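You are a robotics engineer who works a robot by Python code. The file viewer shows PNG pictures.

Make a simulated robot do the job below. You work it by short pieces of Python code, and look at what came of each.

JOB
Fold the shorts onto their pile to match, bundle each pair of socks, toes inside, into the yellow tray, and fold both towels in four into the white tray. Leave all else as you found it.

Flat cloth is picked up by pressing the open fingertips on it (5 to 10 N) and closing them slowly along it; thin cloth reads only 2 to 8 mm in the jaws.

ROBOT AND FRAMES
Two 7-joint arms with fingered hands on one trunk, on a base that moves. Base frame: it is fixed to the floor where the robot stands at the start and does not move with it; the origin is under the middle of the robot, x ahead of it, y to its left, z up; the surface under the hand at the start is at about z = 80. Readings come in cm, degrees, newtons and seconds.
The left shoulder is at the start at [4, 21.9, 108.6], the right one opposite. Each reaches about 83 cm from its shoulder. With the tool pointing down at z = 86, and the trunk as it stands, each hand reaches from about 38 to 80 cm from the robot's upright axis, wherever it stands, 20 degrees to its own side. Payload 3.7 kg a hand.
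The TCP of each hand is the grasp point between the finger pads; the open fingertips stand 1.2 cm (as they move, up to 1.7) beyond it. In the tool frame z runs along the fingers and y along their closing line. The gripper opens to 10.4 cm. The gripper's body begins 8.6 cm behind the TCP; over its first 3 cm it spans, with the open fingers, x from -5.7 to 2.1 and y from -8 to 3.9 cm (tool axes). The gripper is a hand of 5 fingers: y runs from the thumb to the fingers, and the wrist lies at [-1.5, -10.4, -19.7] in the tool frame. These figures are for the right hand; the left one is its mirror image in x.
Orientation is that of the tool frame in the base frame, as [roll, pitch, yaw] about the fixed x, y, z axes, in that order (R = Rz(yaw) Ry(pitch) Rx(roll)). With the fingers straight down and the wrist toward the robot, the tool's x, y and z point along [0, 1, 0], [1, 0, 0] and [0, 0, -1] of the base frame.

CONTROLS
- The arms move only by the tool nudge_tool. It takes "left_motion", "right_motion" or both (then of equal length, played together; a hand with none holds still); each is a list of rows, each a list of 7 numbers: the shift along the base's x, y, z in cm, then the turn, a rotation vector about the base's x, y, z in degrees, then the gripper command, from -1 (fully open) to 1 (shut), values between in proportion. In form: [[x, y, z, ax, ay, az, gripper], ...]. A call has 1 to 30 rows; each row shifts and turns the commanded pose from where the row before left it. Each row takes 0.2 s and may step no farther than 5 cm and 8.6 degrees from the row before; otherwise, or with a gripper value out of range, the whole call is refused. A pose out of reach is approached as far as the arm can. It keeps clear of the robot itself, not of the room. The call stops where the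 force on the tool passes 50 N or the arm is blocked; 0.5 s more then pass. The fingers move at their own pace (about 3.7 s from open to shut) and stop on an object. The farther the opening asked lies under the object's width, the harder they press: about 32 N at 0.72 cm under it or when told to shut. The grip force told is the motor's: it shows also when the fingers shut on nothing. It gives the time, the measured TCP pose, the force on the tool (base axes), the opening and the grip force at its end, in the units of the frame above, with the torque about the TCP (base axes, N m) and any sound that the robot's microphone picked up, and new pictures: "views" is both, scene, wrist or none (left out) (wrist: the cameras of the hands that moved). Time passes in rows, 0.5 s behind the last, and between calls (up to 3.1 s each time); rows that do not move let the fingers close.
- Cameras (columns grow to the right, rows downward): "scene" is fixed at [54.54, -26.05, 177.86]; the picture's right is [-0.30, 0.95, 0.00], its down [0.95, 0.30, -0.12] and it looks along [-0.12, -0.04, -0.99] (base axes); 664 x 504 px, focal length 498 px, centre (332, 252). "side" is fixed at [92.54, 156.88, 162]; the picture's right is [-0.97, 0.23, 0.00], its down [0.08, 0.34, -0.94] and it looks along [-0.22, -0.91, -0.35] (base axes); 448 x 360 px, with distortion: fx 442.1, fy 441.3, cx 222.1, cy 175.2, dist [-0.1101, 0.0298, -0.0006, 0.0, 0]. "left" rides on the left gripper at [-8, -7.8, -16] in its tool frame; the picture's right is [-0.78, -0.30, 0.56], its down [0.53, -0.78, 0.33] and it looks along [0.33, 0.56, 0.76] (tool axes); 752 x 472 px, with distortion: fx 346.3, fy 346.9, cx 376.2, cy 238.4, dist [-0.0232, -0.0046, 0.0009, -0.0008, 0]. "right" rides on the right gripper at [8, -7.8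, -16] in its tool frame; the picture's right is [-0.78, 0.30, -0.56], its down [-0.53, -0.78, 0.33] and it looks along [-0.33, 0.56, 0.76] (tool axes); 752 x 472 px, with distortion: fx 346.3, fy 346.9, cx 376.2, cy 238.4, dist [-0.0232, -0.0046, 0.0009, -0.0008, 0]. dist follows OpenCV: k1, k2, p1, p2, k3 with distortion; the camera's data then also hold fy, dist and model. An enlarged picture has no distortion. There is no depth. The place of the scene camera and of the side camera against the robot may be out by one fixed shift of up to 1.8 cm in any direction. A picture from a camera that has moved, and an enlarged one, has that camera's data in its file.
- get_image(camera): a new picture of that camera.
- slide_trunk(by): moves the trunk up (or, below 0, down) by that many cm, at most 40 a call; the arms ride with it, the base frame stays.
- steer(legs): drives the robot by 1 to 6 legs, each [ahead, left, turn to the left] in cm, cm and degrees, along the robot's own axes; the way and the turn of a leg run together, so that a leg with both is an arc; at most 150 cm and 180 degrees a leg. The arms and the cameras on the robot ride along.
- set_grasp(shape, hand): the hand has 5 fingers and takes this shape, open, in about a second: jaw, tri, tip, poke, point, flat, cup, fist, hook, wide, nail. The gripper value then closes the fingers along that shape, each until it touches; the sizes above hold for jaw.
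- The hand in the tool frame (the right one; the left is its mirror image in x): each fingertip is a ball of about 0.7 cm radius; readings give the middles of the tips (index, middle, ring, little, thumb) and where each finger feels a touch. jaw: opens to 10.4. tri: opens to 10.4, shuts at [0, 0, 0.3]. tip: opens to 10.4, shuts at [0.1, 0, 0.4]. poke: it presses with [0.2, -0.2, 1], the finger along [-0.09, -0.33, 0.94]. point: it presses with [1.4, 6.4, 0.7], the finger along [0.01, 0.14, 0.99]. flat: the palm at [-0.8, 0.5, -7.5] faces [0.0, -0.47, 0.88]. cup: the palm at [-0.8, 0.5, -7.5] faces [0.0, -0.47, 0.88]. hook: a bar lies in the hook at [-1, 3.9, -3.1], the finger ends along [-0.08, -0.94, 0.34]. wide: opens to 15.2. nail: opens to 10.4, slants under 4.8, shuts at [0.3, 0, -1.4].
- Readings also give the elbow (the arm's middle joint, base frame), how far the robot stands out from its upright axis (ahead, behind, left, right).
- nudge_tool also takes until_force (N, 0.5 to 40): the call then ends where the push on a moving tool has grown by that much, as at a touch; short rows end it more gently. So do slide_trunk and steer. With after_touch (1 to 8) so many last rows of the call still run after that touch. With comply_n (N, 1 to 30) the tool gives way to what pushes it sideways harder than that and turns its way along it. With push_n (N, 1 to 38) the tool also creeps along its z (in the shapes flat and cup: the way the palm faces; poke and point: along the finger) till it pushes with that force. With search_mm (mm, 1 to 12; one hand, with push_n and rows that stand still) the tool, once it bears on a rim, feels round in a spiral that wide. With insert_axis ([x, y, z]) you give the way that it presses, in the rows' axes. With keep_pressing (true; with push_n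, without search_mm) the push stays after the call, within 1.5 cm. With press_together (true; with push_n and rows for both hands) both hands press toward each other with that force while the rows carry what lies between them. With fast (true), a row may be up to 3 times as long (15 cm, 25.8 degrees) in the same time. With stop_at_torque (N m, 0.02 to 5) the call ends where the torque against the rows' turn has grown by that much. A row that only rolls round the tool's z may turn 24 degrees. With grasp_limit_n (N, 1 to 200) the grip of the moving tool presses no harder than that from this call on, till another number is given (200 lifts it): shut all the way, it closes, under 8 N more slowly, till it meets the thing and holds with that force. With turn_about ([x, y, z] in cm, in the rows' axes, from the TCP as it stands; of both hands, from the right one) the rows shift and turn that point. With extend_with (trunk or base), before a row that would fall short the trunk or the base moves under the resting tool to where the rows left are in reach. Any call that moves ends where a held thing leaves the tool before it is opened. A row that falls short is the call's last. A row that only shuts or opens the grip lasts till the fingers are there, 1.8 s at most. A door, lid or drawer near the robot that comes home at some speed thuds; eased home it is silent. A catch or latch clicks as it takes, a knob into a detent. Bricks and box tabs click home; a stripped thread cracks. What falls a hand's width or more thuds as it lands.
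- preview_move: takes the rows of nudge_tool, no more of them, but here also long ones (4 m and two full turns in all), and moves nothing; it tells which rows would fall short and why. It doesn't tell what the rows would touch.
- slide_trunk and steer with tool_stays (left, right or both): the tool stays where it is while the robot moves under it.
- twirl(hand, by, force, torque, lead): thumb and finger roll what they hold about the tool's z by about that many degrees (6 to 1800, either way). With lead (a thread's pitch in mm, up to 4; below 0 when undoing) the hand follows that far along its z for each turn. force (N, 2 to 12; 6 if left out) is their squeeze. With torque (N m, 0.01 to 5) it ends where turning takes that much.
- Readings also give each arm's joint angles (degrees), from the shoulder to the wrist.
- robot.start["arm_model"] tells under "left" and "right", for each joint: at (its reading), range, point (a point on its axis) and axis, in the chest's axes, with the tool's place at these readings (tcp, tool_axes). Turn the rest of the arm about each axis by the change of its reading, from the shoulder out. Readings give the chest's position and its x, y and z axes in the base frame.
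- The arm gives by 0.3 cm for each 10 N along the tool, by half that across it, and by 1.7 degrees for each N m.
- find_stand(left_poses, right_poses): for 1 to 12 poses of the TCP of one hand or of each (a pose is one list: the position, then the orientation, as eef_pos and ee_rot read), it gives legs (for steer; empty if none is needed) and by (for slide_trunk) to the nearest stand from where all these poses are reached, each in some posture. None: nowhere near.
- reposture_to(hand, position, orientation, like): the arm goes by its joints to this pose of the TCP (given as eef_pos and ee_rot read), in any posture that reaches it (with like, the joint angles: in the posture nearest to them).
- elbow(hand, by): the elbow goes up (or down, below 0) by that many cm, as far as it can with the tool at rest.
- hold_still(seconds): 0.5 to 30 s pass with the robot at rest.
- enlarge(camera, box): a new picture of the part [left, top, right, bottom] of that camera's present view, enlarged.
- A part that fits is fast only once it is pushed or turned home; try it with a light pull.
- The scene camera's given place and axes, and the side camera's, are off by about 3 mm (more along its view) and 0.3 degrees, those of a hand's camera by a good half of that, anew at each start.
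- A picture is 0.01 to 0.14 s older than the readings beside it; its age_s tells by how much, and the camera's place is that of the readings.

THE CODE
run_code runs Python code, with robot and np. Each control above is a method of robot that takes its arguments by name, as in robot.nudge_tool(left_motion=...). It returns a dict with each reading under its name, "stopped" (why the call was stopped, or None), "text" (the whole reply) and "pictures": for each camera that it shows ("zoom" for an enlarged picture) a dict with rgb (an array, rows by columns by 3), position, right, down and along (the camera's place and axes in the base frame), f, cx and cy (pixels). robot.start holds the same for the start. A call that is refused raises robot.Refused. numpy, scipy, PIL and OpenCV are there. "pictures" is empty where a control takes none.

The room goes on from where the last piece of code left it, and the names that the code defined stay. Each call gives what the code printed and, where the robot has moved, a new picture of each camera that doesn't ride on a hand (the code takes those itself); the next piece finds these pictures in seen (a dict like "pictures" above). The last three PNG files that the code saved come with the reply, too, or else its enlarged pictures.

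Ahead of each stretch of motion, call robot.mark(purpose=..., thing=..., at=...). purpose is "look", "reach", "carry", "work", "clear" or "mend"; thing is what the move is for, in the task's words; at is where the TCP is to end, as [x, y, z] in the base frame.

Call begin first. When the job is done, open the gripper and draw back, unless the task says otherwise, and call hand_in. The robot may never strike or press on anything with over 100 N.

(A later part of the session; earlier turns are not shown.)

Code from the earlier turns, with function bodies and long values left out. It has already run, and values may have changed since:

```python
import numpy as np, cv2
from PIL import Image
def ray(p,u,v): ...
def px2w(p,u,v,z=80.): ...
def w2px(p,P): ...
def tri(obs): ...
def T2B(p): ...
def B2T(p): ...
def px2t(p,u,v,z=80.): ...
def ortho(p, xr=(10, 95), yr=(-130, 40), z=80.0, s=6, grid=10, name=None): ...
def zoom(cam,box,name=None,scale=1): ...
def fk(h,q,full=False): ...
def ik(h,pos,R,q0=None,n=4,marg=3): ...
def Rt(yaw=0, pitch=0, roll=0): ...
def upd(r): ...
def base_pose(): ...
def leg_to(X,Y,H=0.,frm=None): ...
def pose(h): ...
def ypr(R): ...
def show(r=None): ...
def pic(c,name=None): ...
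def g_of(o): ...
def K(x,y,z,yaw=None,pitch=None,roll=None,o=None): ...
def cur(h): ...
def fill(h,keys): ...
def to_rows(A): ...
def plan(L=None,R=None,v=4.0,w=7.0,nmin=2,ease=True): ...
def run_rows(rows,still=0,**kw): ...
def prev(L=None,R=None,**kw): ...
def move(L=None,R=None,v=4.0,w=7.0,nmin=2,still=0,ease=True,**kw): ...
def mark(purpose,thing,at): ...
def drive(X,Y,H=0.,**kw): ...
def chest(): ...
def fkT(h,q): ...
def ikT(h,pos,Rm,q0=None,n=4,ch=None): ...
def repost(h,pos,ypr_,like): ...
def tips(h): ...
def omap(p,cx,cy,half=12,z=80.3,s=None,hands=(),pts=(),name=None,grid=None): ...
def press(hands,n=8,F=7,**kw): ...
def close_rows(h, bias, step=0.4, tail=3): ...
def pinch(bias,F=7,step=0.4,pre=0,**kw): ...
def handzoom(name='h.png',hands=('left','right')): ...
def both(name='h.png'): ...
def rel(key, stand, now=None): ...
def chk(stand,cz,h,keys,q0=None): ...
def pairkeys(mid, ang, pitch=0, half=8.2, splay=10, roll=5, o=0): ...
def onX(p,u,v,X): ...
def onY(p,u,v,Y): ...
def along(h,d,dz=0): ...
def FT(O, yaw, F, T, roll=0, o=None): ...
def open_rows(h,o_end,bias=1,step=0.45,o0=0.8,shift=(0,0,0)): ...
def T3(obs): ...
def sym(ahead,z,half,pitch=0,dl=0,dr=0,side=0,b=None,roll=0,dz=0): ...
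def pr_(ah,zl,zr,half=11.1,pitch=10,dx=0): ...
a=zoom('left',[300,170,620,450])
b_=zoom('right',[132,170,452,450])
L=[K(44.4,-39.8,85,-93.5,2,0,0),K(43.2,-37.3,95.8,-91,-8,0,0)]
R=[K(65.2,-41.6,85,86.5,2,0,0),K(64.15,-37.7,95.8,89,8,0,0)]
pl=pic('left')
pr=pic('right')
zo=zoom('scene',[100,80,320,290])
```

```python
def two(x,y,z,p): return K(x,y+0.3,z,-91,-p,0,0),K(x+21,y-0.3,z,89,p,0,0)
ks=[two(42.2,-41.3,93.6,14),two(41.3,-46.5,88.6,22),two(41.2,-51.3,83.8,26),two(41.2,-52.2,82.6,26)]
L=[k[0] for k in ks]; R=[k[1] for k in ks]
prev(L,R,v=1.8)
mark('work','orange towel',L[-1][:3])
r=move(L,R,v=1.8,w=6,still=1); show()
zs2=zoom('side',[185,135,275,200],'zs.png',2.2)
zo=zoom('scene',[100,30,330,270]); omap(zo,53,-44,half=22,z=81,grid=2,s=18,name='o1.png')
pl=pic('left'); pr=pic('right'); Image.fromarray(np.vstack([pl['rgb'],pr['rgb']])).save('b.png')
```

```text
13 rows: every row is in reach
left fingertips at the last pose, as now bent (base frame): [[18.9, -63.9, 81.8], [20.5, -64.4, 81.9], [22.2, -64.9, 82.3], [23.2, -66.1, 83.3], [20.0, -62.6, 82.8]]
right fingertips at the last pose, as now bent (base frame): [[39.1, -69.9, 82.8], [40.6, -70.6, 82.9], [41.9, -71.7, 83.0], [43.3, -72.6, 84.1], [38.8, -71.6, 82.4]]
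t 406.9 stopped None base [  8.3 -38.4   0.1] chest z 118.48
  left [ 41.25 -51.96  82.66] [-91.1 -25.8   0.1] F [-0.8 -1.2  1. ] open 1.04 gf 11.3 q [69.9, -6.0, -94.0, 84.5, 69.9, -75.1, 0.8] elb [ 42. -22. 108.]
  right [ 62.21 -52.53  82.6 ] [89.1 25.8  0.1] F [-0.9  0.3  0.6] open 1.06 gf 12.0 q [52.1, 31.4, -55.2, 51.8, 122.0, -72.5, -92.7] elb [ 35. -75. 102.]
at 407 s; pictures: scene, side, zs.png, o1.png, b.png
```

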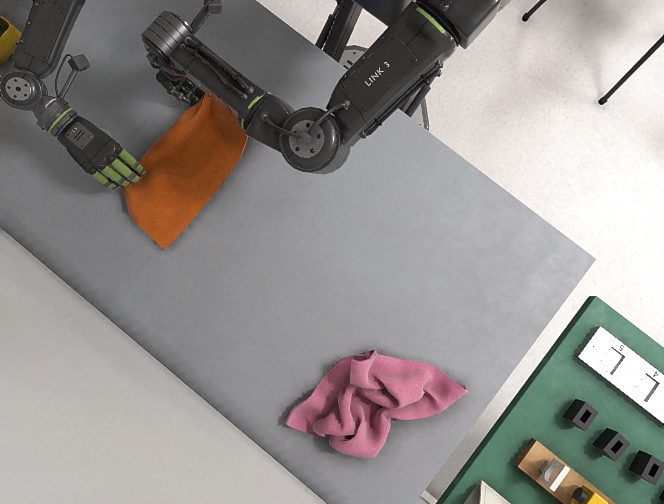

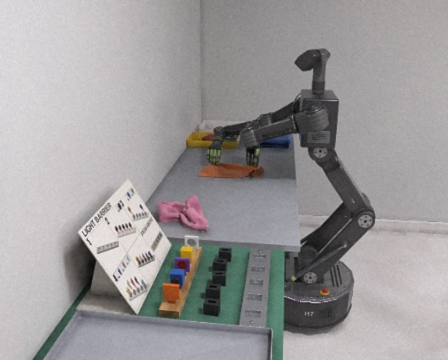

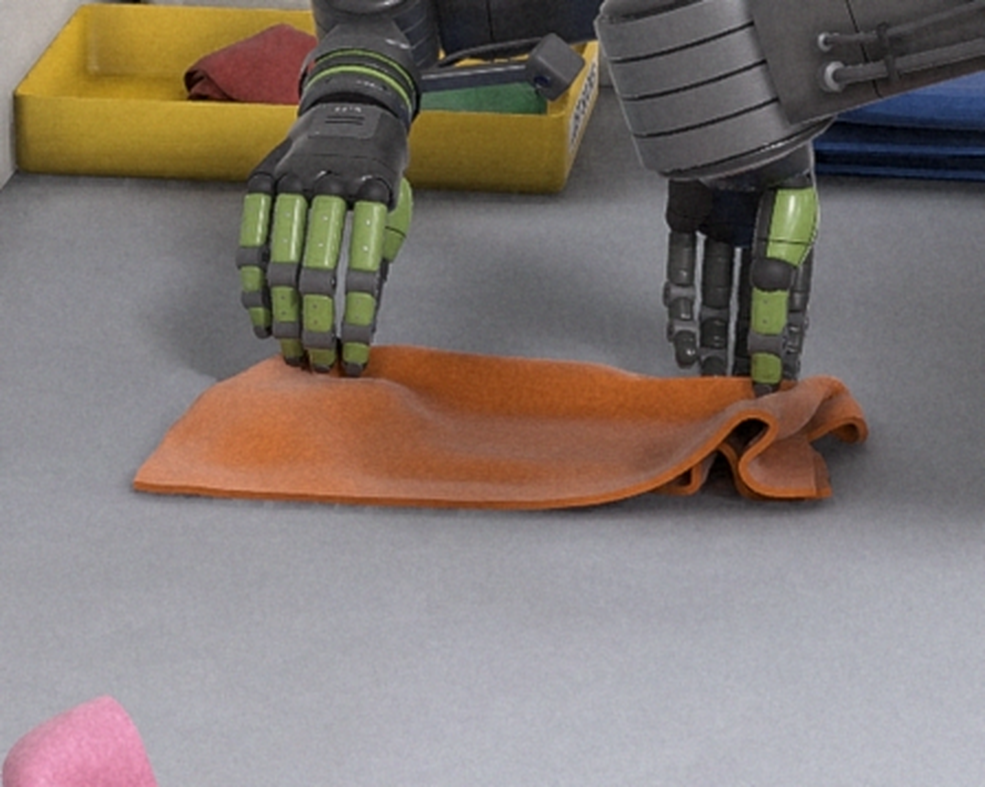

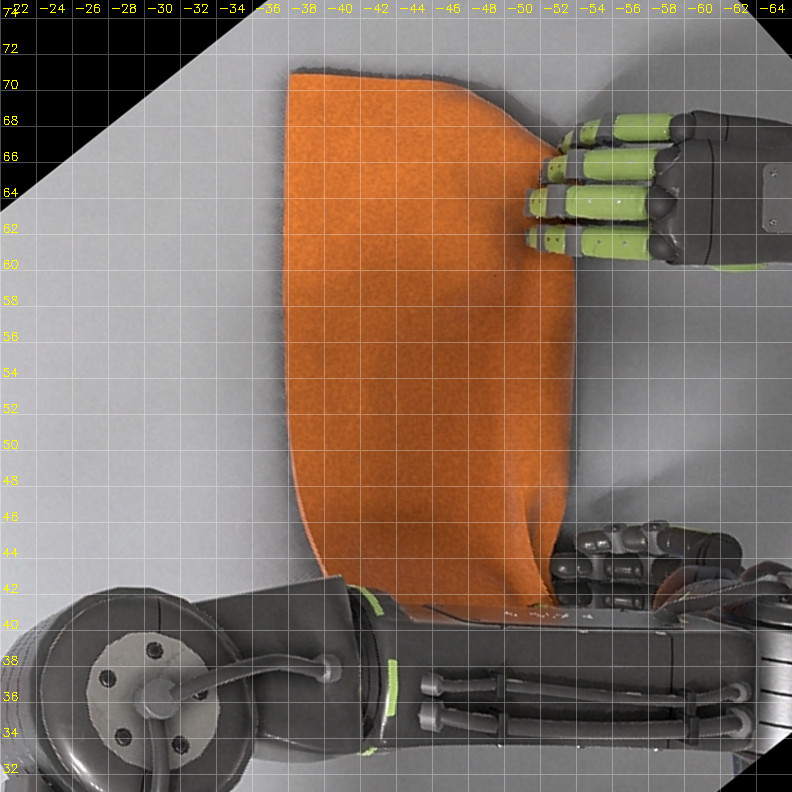

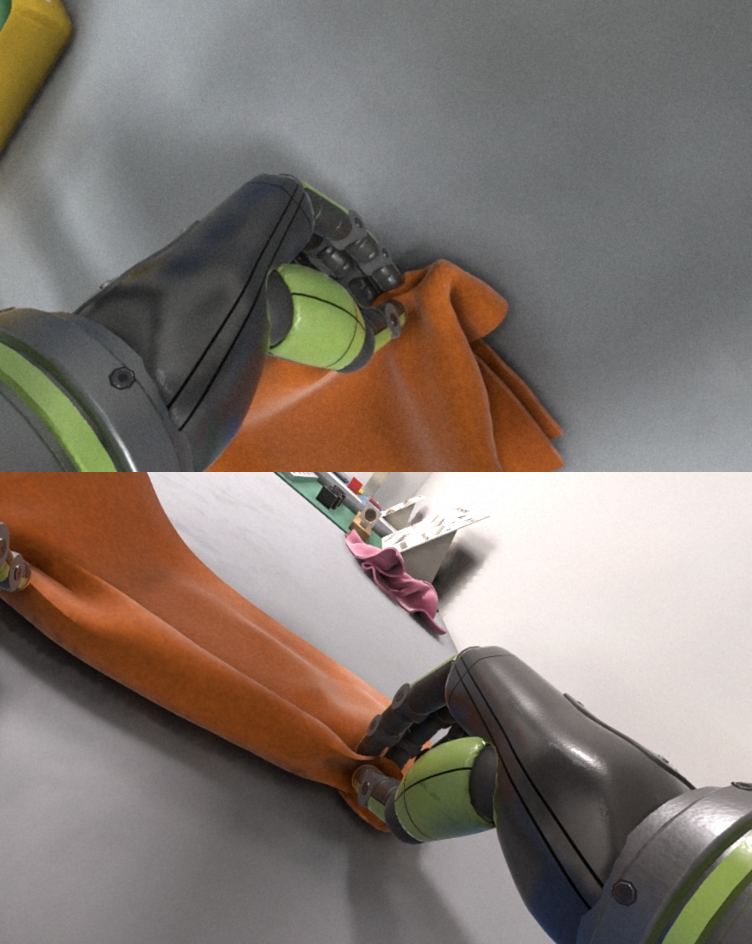

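```python
cl=cur('left'); cr=cur('right')
mark('clear','orange towel',[cl[0],cl[1]-2,90])
def open_low(h,o_end,side,n=7,extra=0.0):
    # the lower jaw slides away along the table (side=-1: toward -Y ...), the upper one rises
    p,Rm=pose(h); y=Rm[:,1]; s=-np.sign(y[2]); low=y*s
    hz=low.copy(); hz[2]=0; hz/=np.linalg.norm(hz)
    os_=np.linspace(1.2,o_end,n+1)[1:]; d=(o_end-1.2)/n/2
    step=hz*(d*np.hypot(low[0],low[1])+extra/n)+np.array([0,0,-low[2]*d])
    return [[*[float(v) for v in T2B(step)],0,0,0,g_of(o)] for o in os_]
r=run_rows({h:open_low(h,5.0,0) for h in ('left','right')}); show()
cl=cur('left'); cr=cur('right')
L=[K(cl[0],cl[1]-0.5,87,-91,-22,0,5),K(40,-46,92,-70,-5,0,5)]
R=[K(cr[0],cr[1]-0.5,87,89,22,0,5),K(66,-58,92,70,8,0,5)]
r=move(L,R,v=3,w=7); show()
zs2=zoom('side',[185,135,275,200],'zs.png',2.2)
zo=zoom('scene',[100,30,330,270]); omap(zo,53,-44,half=22,z=81,grid=2,s=18,name='o1.png')
pl=pic('left'); pr=pic('right'); Image.fromarray(np.vstack([pl['rgb'],pr['rgb']])).save('b.png')
```

```text
t 408.7 stopped None base [  8.3 -38.4   0.1] chest z 118.48
  left [ 41.31 -53.68  83.47] [-91.1 -25.8   0.1] F [-1.2 -0.9  0.5] open 4.93 gf 0.1 q [70.4, -9.1, -93.1, 81.3, 70.6, -75.9, 0.3] elb [ 41. -23. 108.]
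  right [ 62.22 -54.21  83.37] [89.1 25.9  0.1] F [-0.8  0.1 -0.3] open 4.88 gf 0.0 q [52.4, 33.0, -54.3, 51.8, 122.3, -74.4, -92.8] elb [ 35. -76. 103.]
t 411.4 stopped None base [  8.3 -38.4   0.1] chest z 118.43
  left [ 39.94 -46.    92.05] [-69.9  -5.1   0. ] F [-0.6 -0.6  0.4] open 4.94 gf 0.0 q [69.9, 18.3, -82.8, 120.7, 57.6, -72.3, 30.8] elb [ 41.  -8. 108.]
  right [ 65.93 -57.96  92.08] [70.1  8.2 -0.2] F [-0.6  0.3  0. ] open 4.9 gf 0.1 q [65.7, 42.8, -62.7, 70.9, 105.1, -63.5, -54.4] elb [ 35. -81. 109.]
at 411 s; pictures: scene, side, zs.png, o1.png, b.png
```

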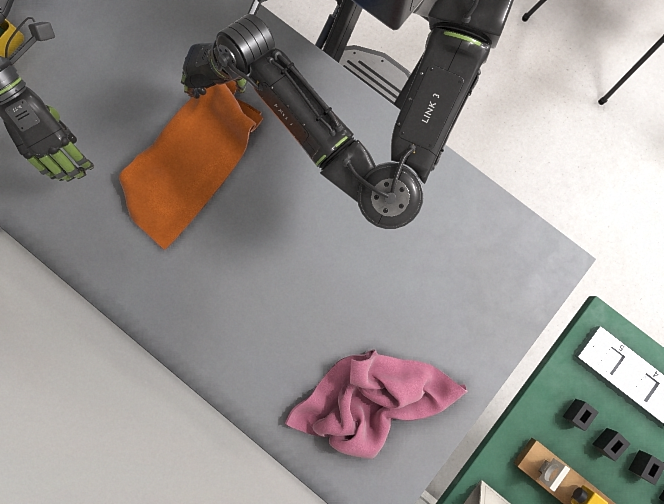

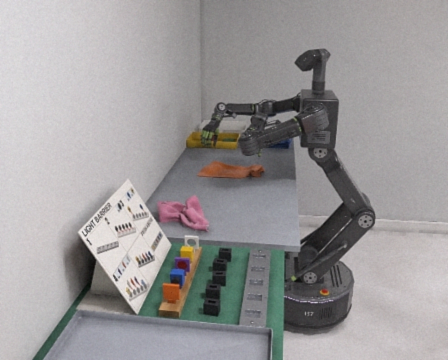

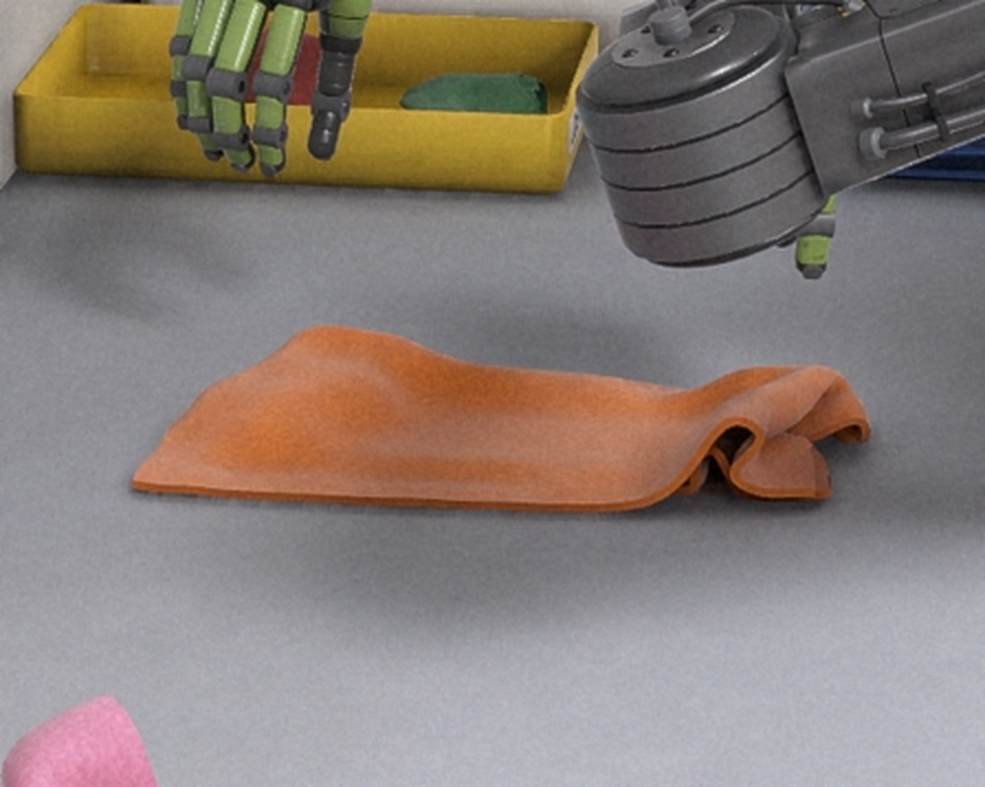

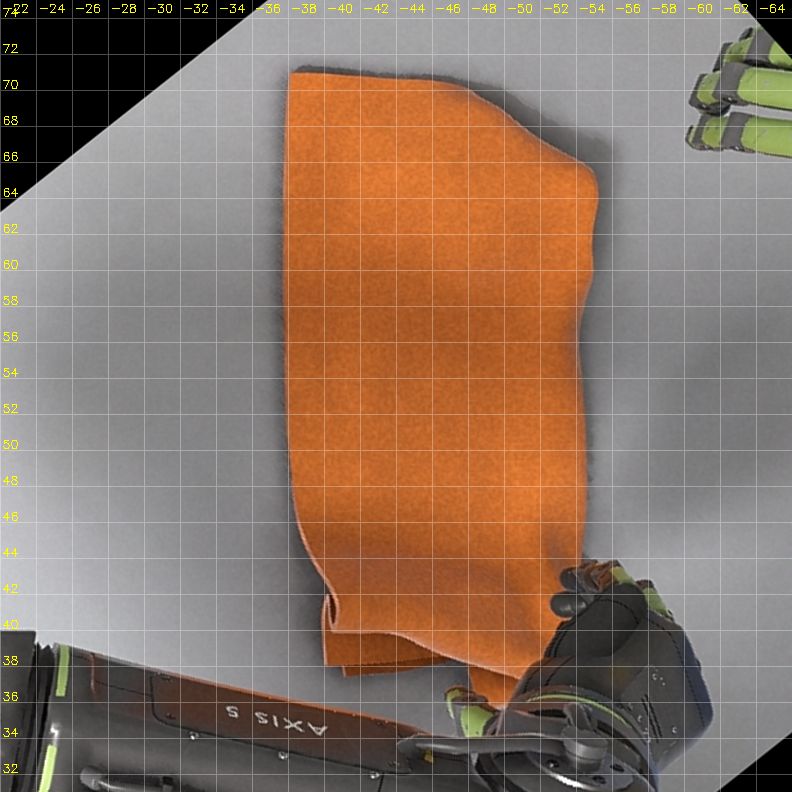

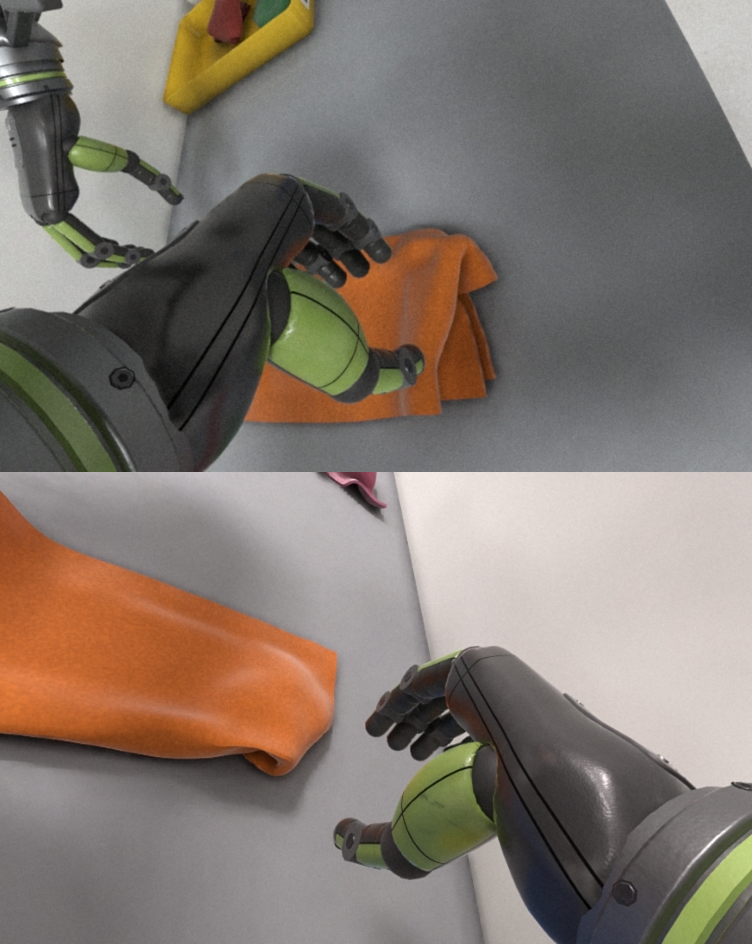

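```python
z1=zoom('right',[0,30,380,330],'z1.png',1.4)
z2=zoom('left',[330,210,530,430],'z2.png',1.4)
z3=zoom('side',[195,157,270,185],'z3.png',2.6)
a=omap(pr,60,-46,half=14,z=80.8,grid=2); b_=omap(pl,44,-46,half=14,z=80.8,grid=2)
Image.fromarray(np.hstack([a,b_])).save('o2.png')
```

```text
at 411 s; pictures: z2.png, z3.png, o2.png
```

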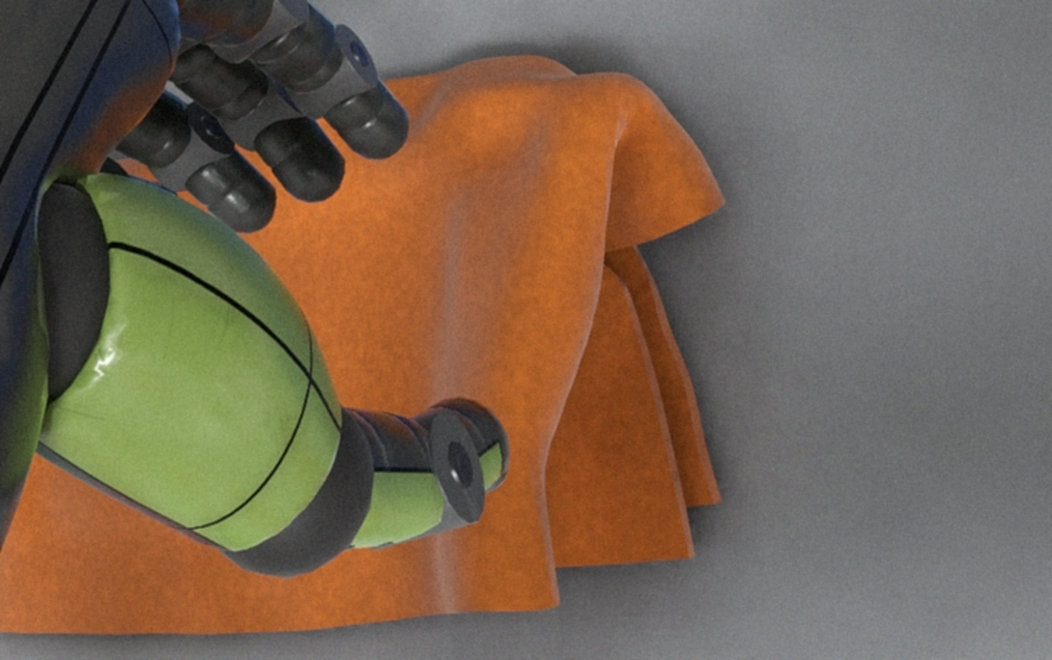

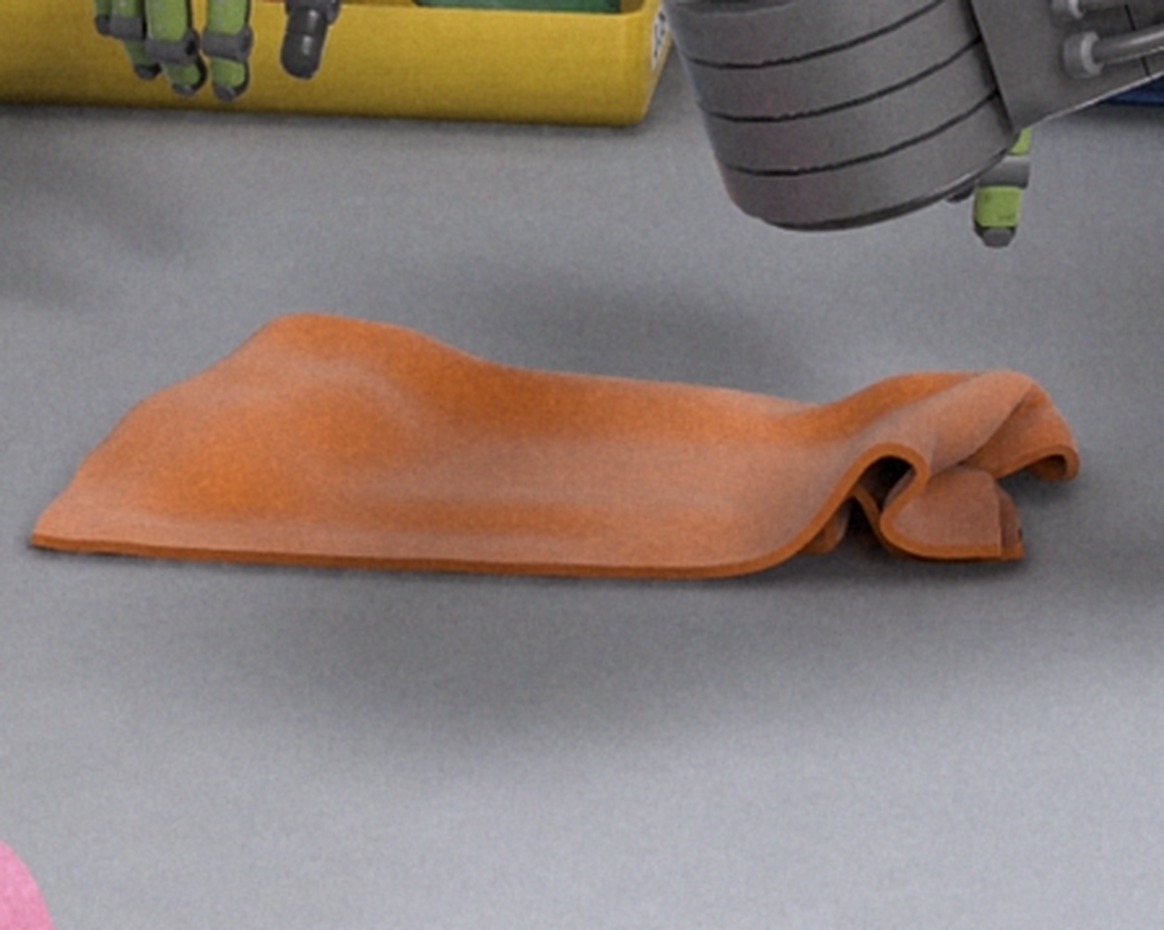

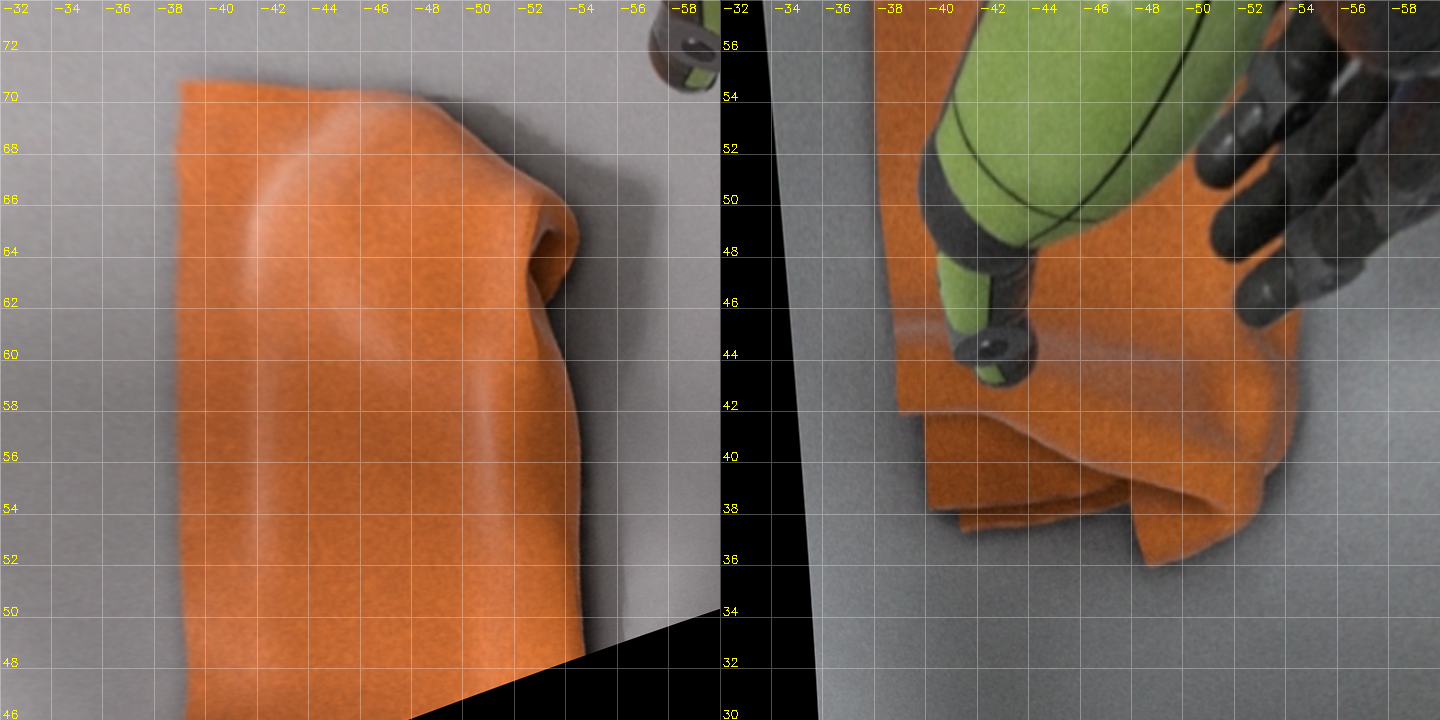

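```python
L=[K(54,-41,91,-35,0,0,4),K(67.3,-39.3,84,0,2.5,0,3.8)]
R=[K(63,-64,93,60,8,5,5),K(58,-68,94,50,8,10,5)]
prev(L,R)
mark('mend','orange towel',L[-1][:3])
r=move(L,R,v=3.5,w=8); show()
pl=pic('left','l.png'); omap(pl,66,-42,half=9,z=80.5,hands=['left'],grid=2,name='o1.png')
```

```text
12 rows: every row is in reach
left fingertips at the last pose, as now bent (base frame): [[51.4, -62.6, 83.7], [52.0, -61.0, 83.7], [52.6, -59.4, 84.1], [53.3, -58.1, 85.3], [45.6, -59.7, 83.5]]
right fingertips at the last pose, as now bent (base frame): [[32.2, -82.2, 94.1], [33.0, -83.7, 93.8], [33.9, -85.1, 94.0], [34.7, -86.6, 94.9], [26.8, -85.8, 93.3]]
t 414.6 stopped None base [  8.3 -38.4   0.1] chest z 118.31
  left [ 67.3  -39.27  83.9 ] [ 0.2  2.3 -0.1] F [-0.7 -0.5  0.1] open 3.89 gf 0.0 q [62.5, 10.3, -76.8, 75.2, 26.1, -72.4, 67.5] elb [ 40. -13. 104.]
  right [ 58.05 -68.03  93.99] [49.9  7.7  9.9] F [-0.6  0.3 -0.2] open 4.9 gf 0.1 q [58.4, 66.5, -59.4, 89.0, 111.7, -58.4, -37.6] elb [ 25. -89. 112.]
at 415 s; pictures: scene, side, l.png, o1.png
```

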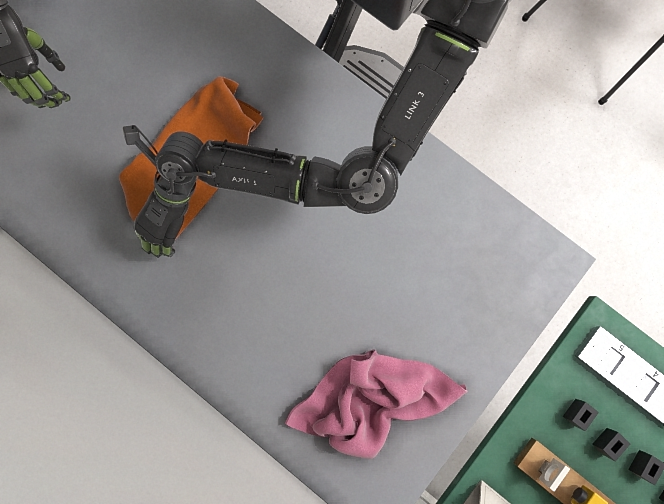

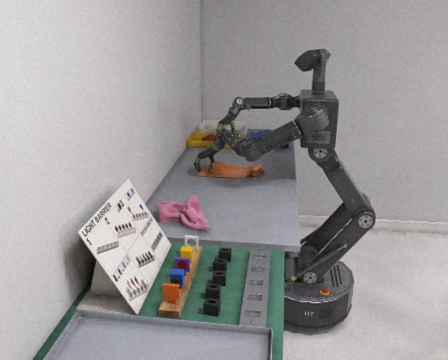

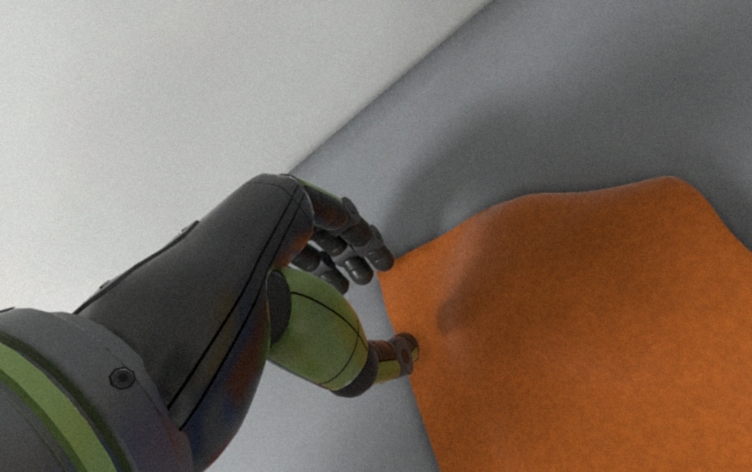

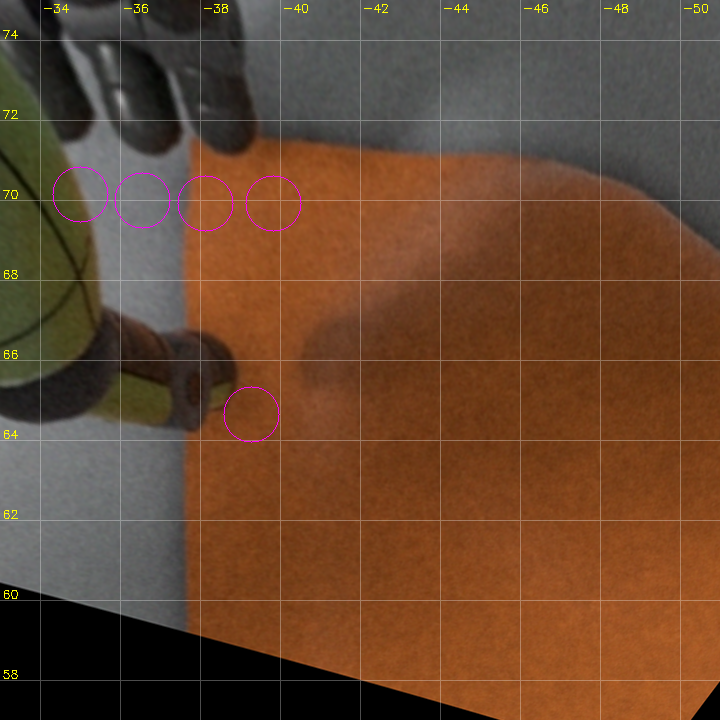

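```python
mark('mend','orange towel',[66.2,-39.3,81.3])
r=move([K(67.8,-39.3,82.0,0,2.5,0,3.8)],None,v=1.5,ease=False)
r=pinch({'left':1},F=7,step=0.35,pre=5,grasp_limit_n=14); show()
L=[K(66,-39.2,85,0,3,0,0),K(62,-37,100,0,10,3,0),K(60,-35,112,0,25,8,0)]
prev(L,None)
zl=zoom('left',[300,170,620,450],'zl.png',1.2)
```

```text
t 419.8 stopped None base [  8.3 -38.4   0.1] chest z 118.38
  left [ 66.54 -39.45  81.54] [-0.4  3.2 -0. ] F [ 1.3 -0.1  7.9] open 0.62 gf 13.6 q [60.5, 10.4, -79.0, 74.9, 23.4, -69.9, 69.7] elb [ 40. -13. 103.]
  right [ 58.05 -68.05  93.98] [49.9  7.7  9.9] F [-0.7  0.3 -0.3] open 4.9 gf 0.1 q [58.3, 66.3, -59.4, 88.8, 111.7, -58.4, -37.7] elb [ 25. -89. 112.]
9 rows: every row is in reach
left fingertips at the last pose, as now bent (base frame): [[44.2, -55.0, 111.6], [44.4, -53.3, 111.8], [44.4, -51.6, 112.1], [44.5, -50.3, 113.4], [42.8, -54.1, 111.2]]
at 420 s; pictures: scene, side, zl.png
```

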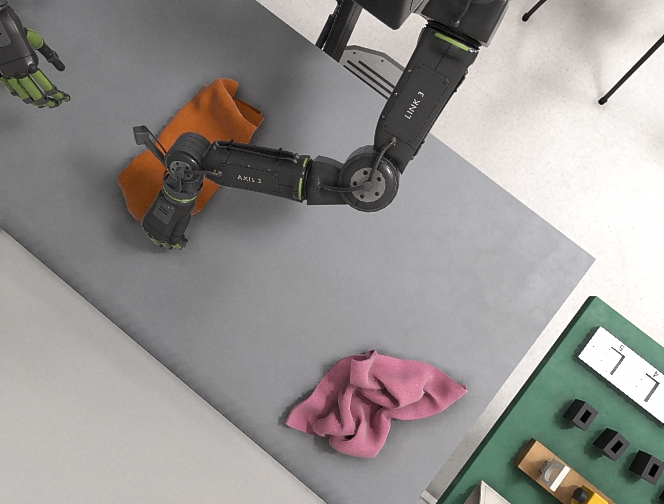

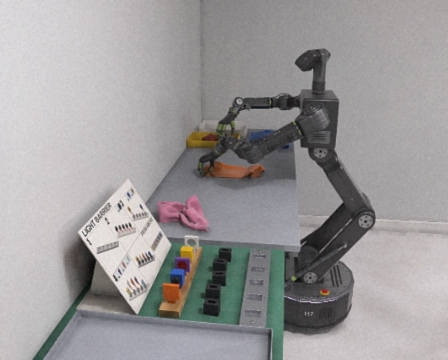

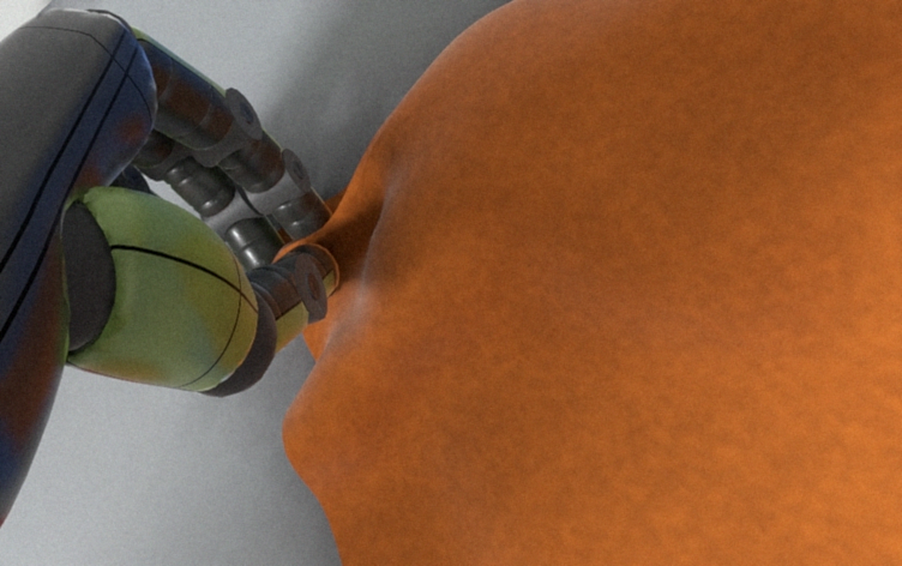

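```python
mark('mend','orange towel',L[-1][:3])
r=move(L,None,v=3,w=6,still=2); show()
zs2=zoom('side',[175,95,295,205],'zs.png',2.2)
pl=pic('left'); pr=pic('right'); Image.fromarray(np.vstack([pl['rgb'],pr['rgb']])).save('b.png')
```

```text
t 422.9 stopped None base [  8.3 -38.4   0.1] chest z 118.31
  left [ 59.77 -34.84 111.53] [ 0.2 24.4  8.2] F [-0.9 -0.5 -0.4] open 0.61 gf 14.3 q [84.6, 18.5, -70.7, 114.9, 26.8, -109.9, 71.2] elb [ 43.  -8. 116.]
  right [ 58.09 -68.04  93.98] [49.9  7.7  9.9] F [-1.   0.  -0.1] open 4.9 gf 0.0 q [58.4, 66.4, -59.4, 88.9, 111.7, -58.5, -37.6] elb [ 25. -89. 112.]
at 424 s; pictures: scene, side, zs.png, b.png
```

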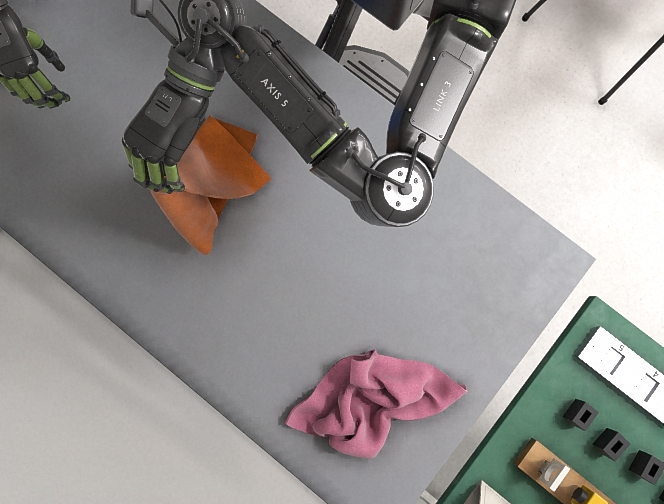

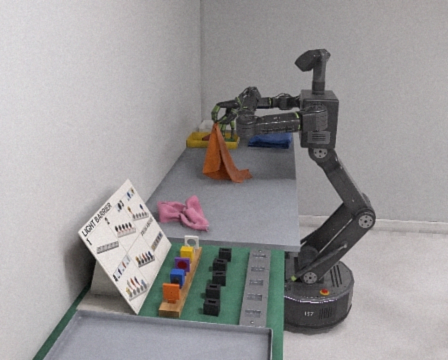

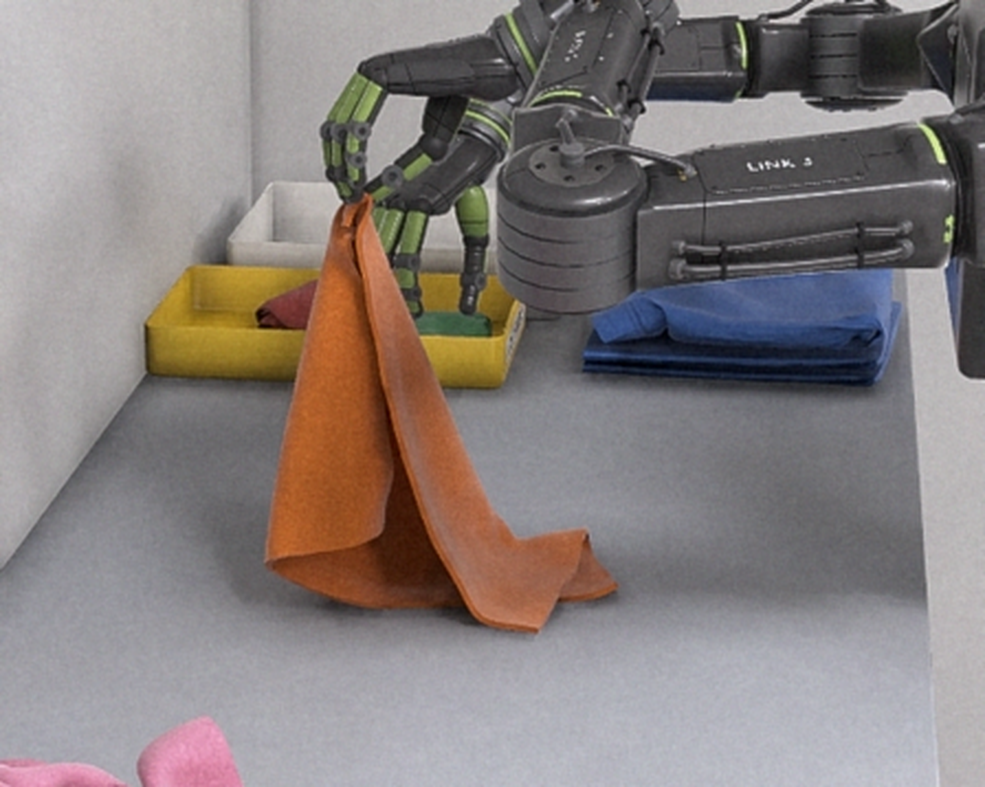

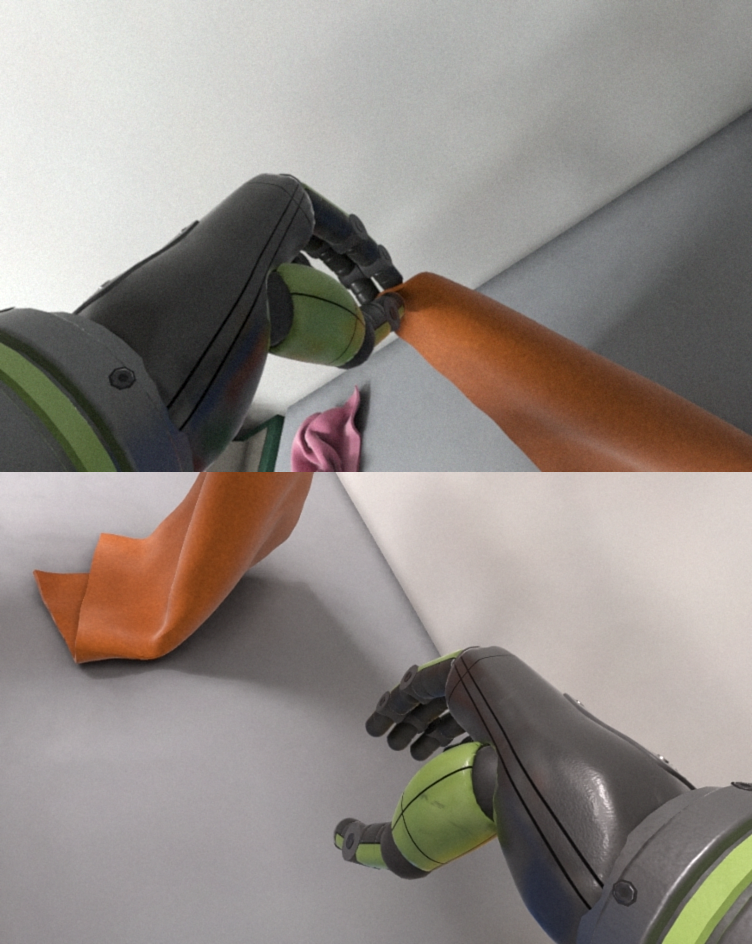

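```python
zo=zoom('scene',[130,100,290,270],'zo.png',1.3); omap(zo,54,-38,half=14,z=80.6,grid=2,name='o1.png')
zs2=zoom('side',[195,150,262,192],'zs.png',2.4)
```

```text
at 425 s; pictures: zo.png, o1.png, zs.png
```

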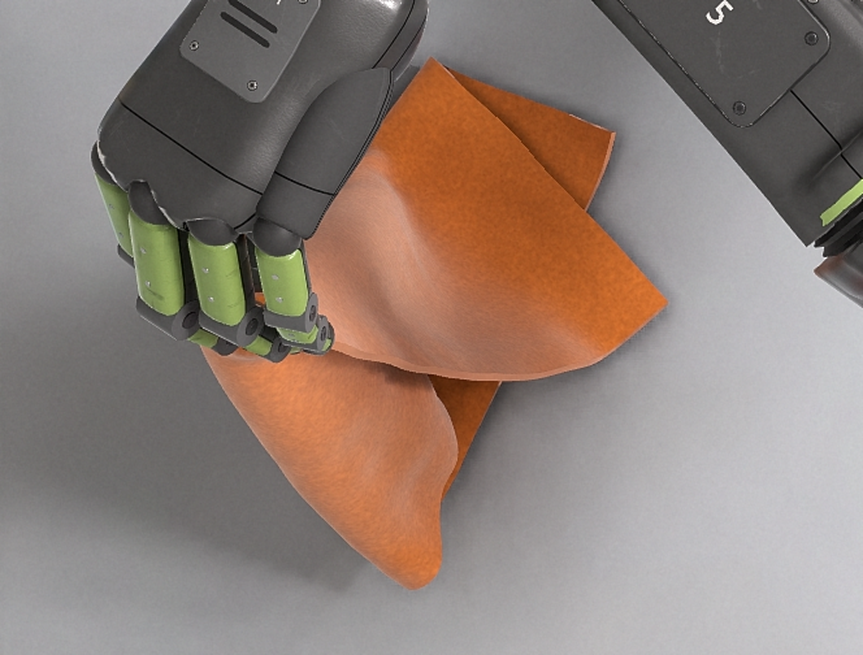

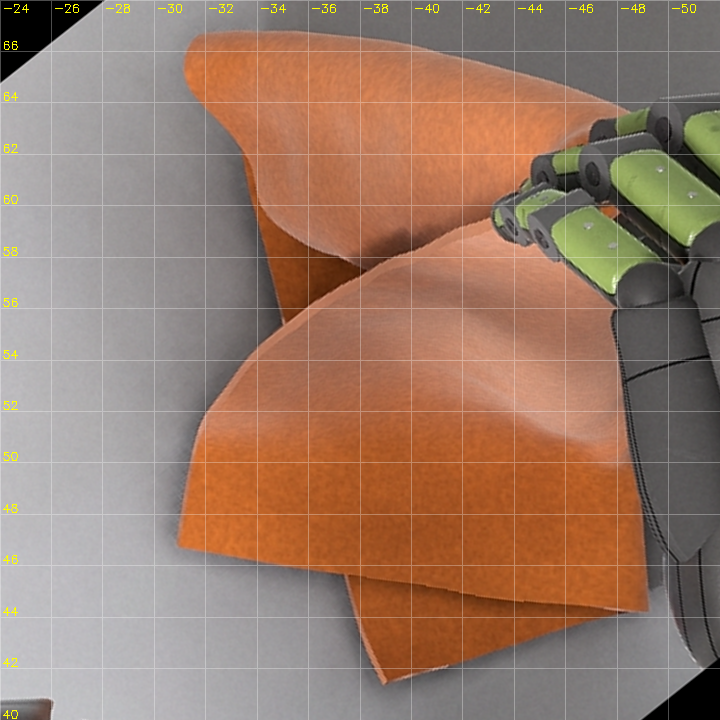

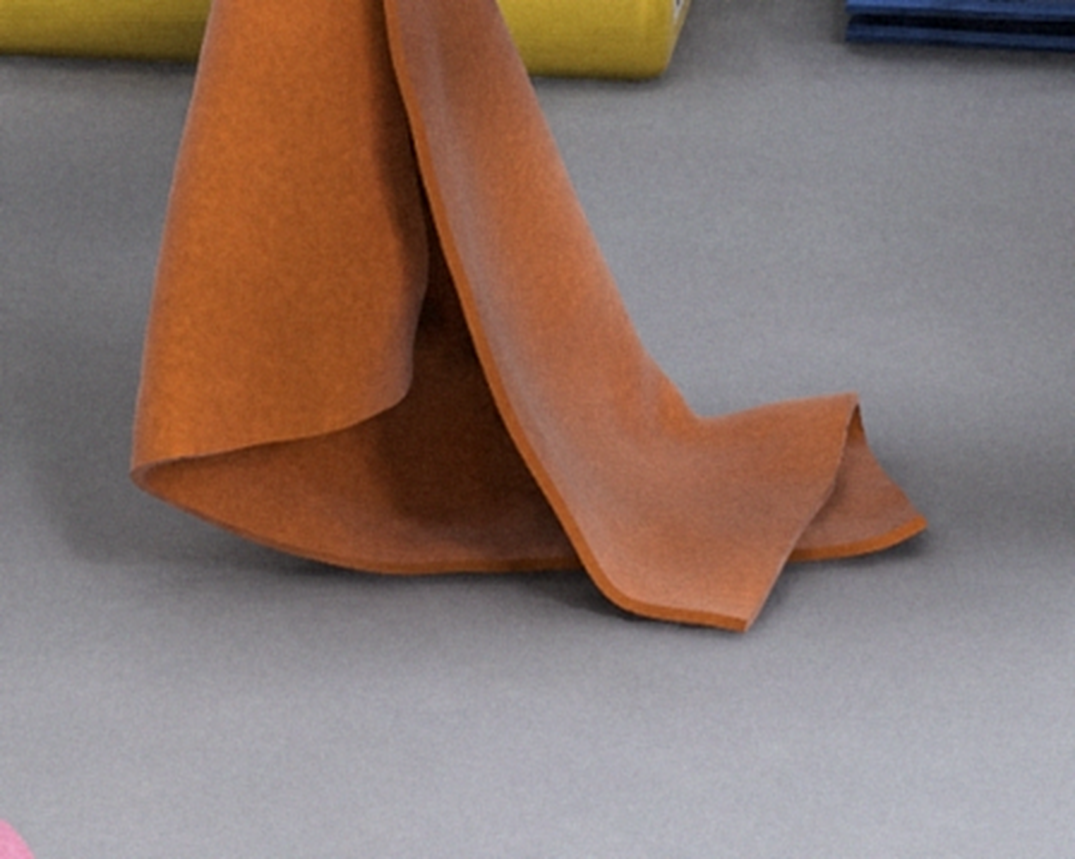

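```python
R=[K(48,-59,92,68,5,4,4),K(45,-43,88,80,3,0,3.4),K(48.1,-34.2,83.6,84,2.5,0,3.1)]
prev(None,R)
mark('mend','orange towel',R[-1][:3])
r=move(None,R,v=3.5,w=8); show()
pr=pic('right','r.png'); zo=zoom('scene',[130,100,290,270])
a=omap(pr,48,-35,half=9,z=80.6,hands=['right'],grid=2); b_=omap(zo,48,-35,half=9,z=80.6,hands=['right'],grid=2)
Image.fromarray(np.hstack([a,b_])).save('o1.png')
```

```text
12 rows: every row is in reach
right fingertips at the last pose, as now bent (base frame): [[33.5, -46.0, 83.4], [35.0, -46.8, 83.4], [36.4, -47.5, 83.8], [37.9, -48.1, 85.0], [31.0, -52.1, 83.2]]
t 427.7 stopped None base [  8.3 -38.4   0.1] chest z 118.37
  left [ 59.74 -34.8  111.53] [ 0.2 24.4  8.2] F [-0.9 -0.4 -0.3] open 0.61 gf 13.9 q [84.6, 18.4, -70.8, 114.9, 26.7, -109.9, 71.3] elb [ 43.  -8. 116.]
  right [ 48.09 -34.15  83.64] [84.   2.5  0.5] F [-0.9  0.3 -0.3] open 3.04 gf 0.0 q [56.1, 26.2, -76.3, 100.8, 71.0, -54.9, -16.8] elb [ 37. -73. 103.]
at 428 s; pictures: scene, side, r.png, o1.png
```

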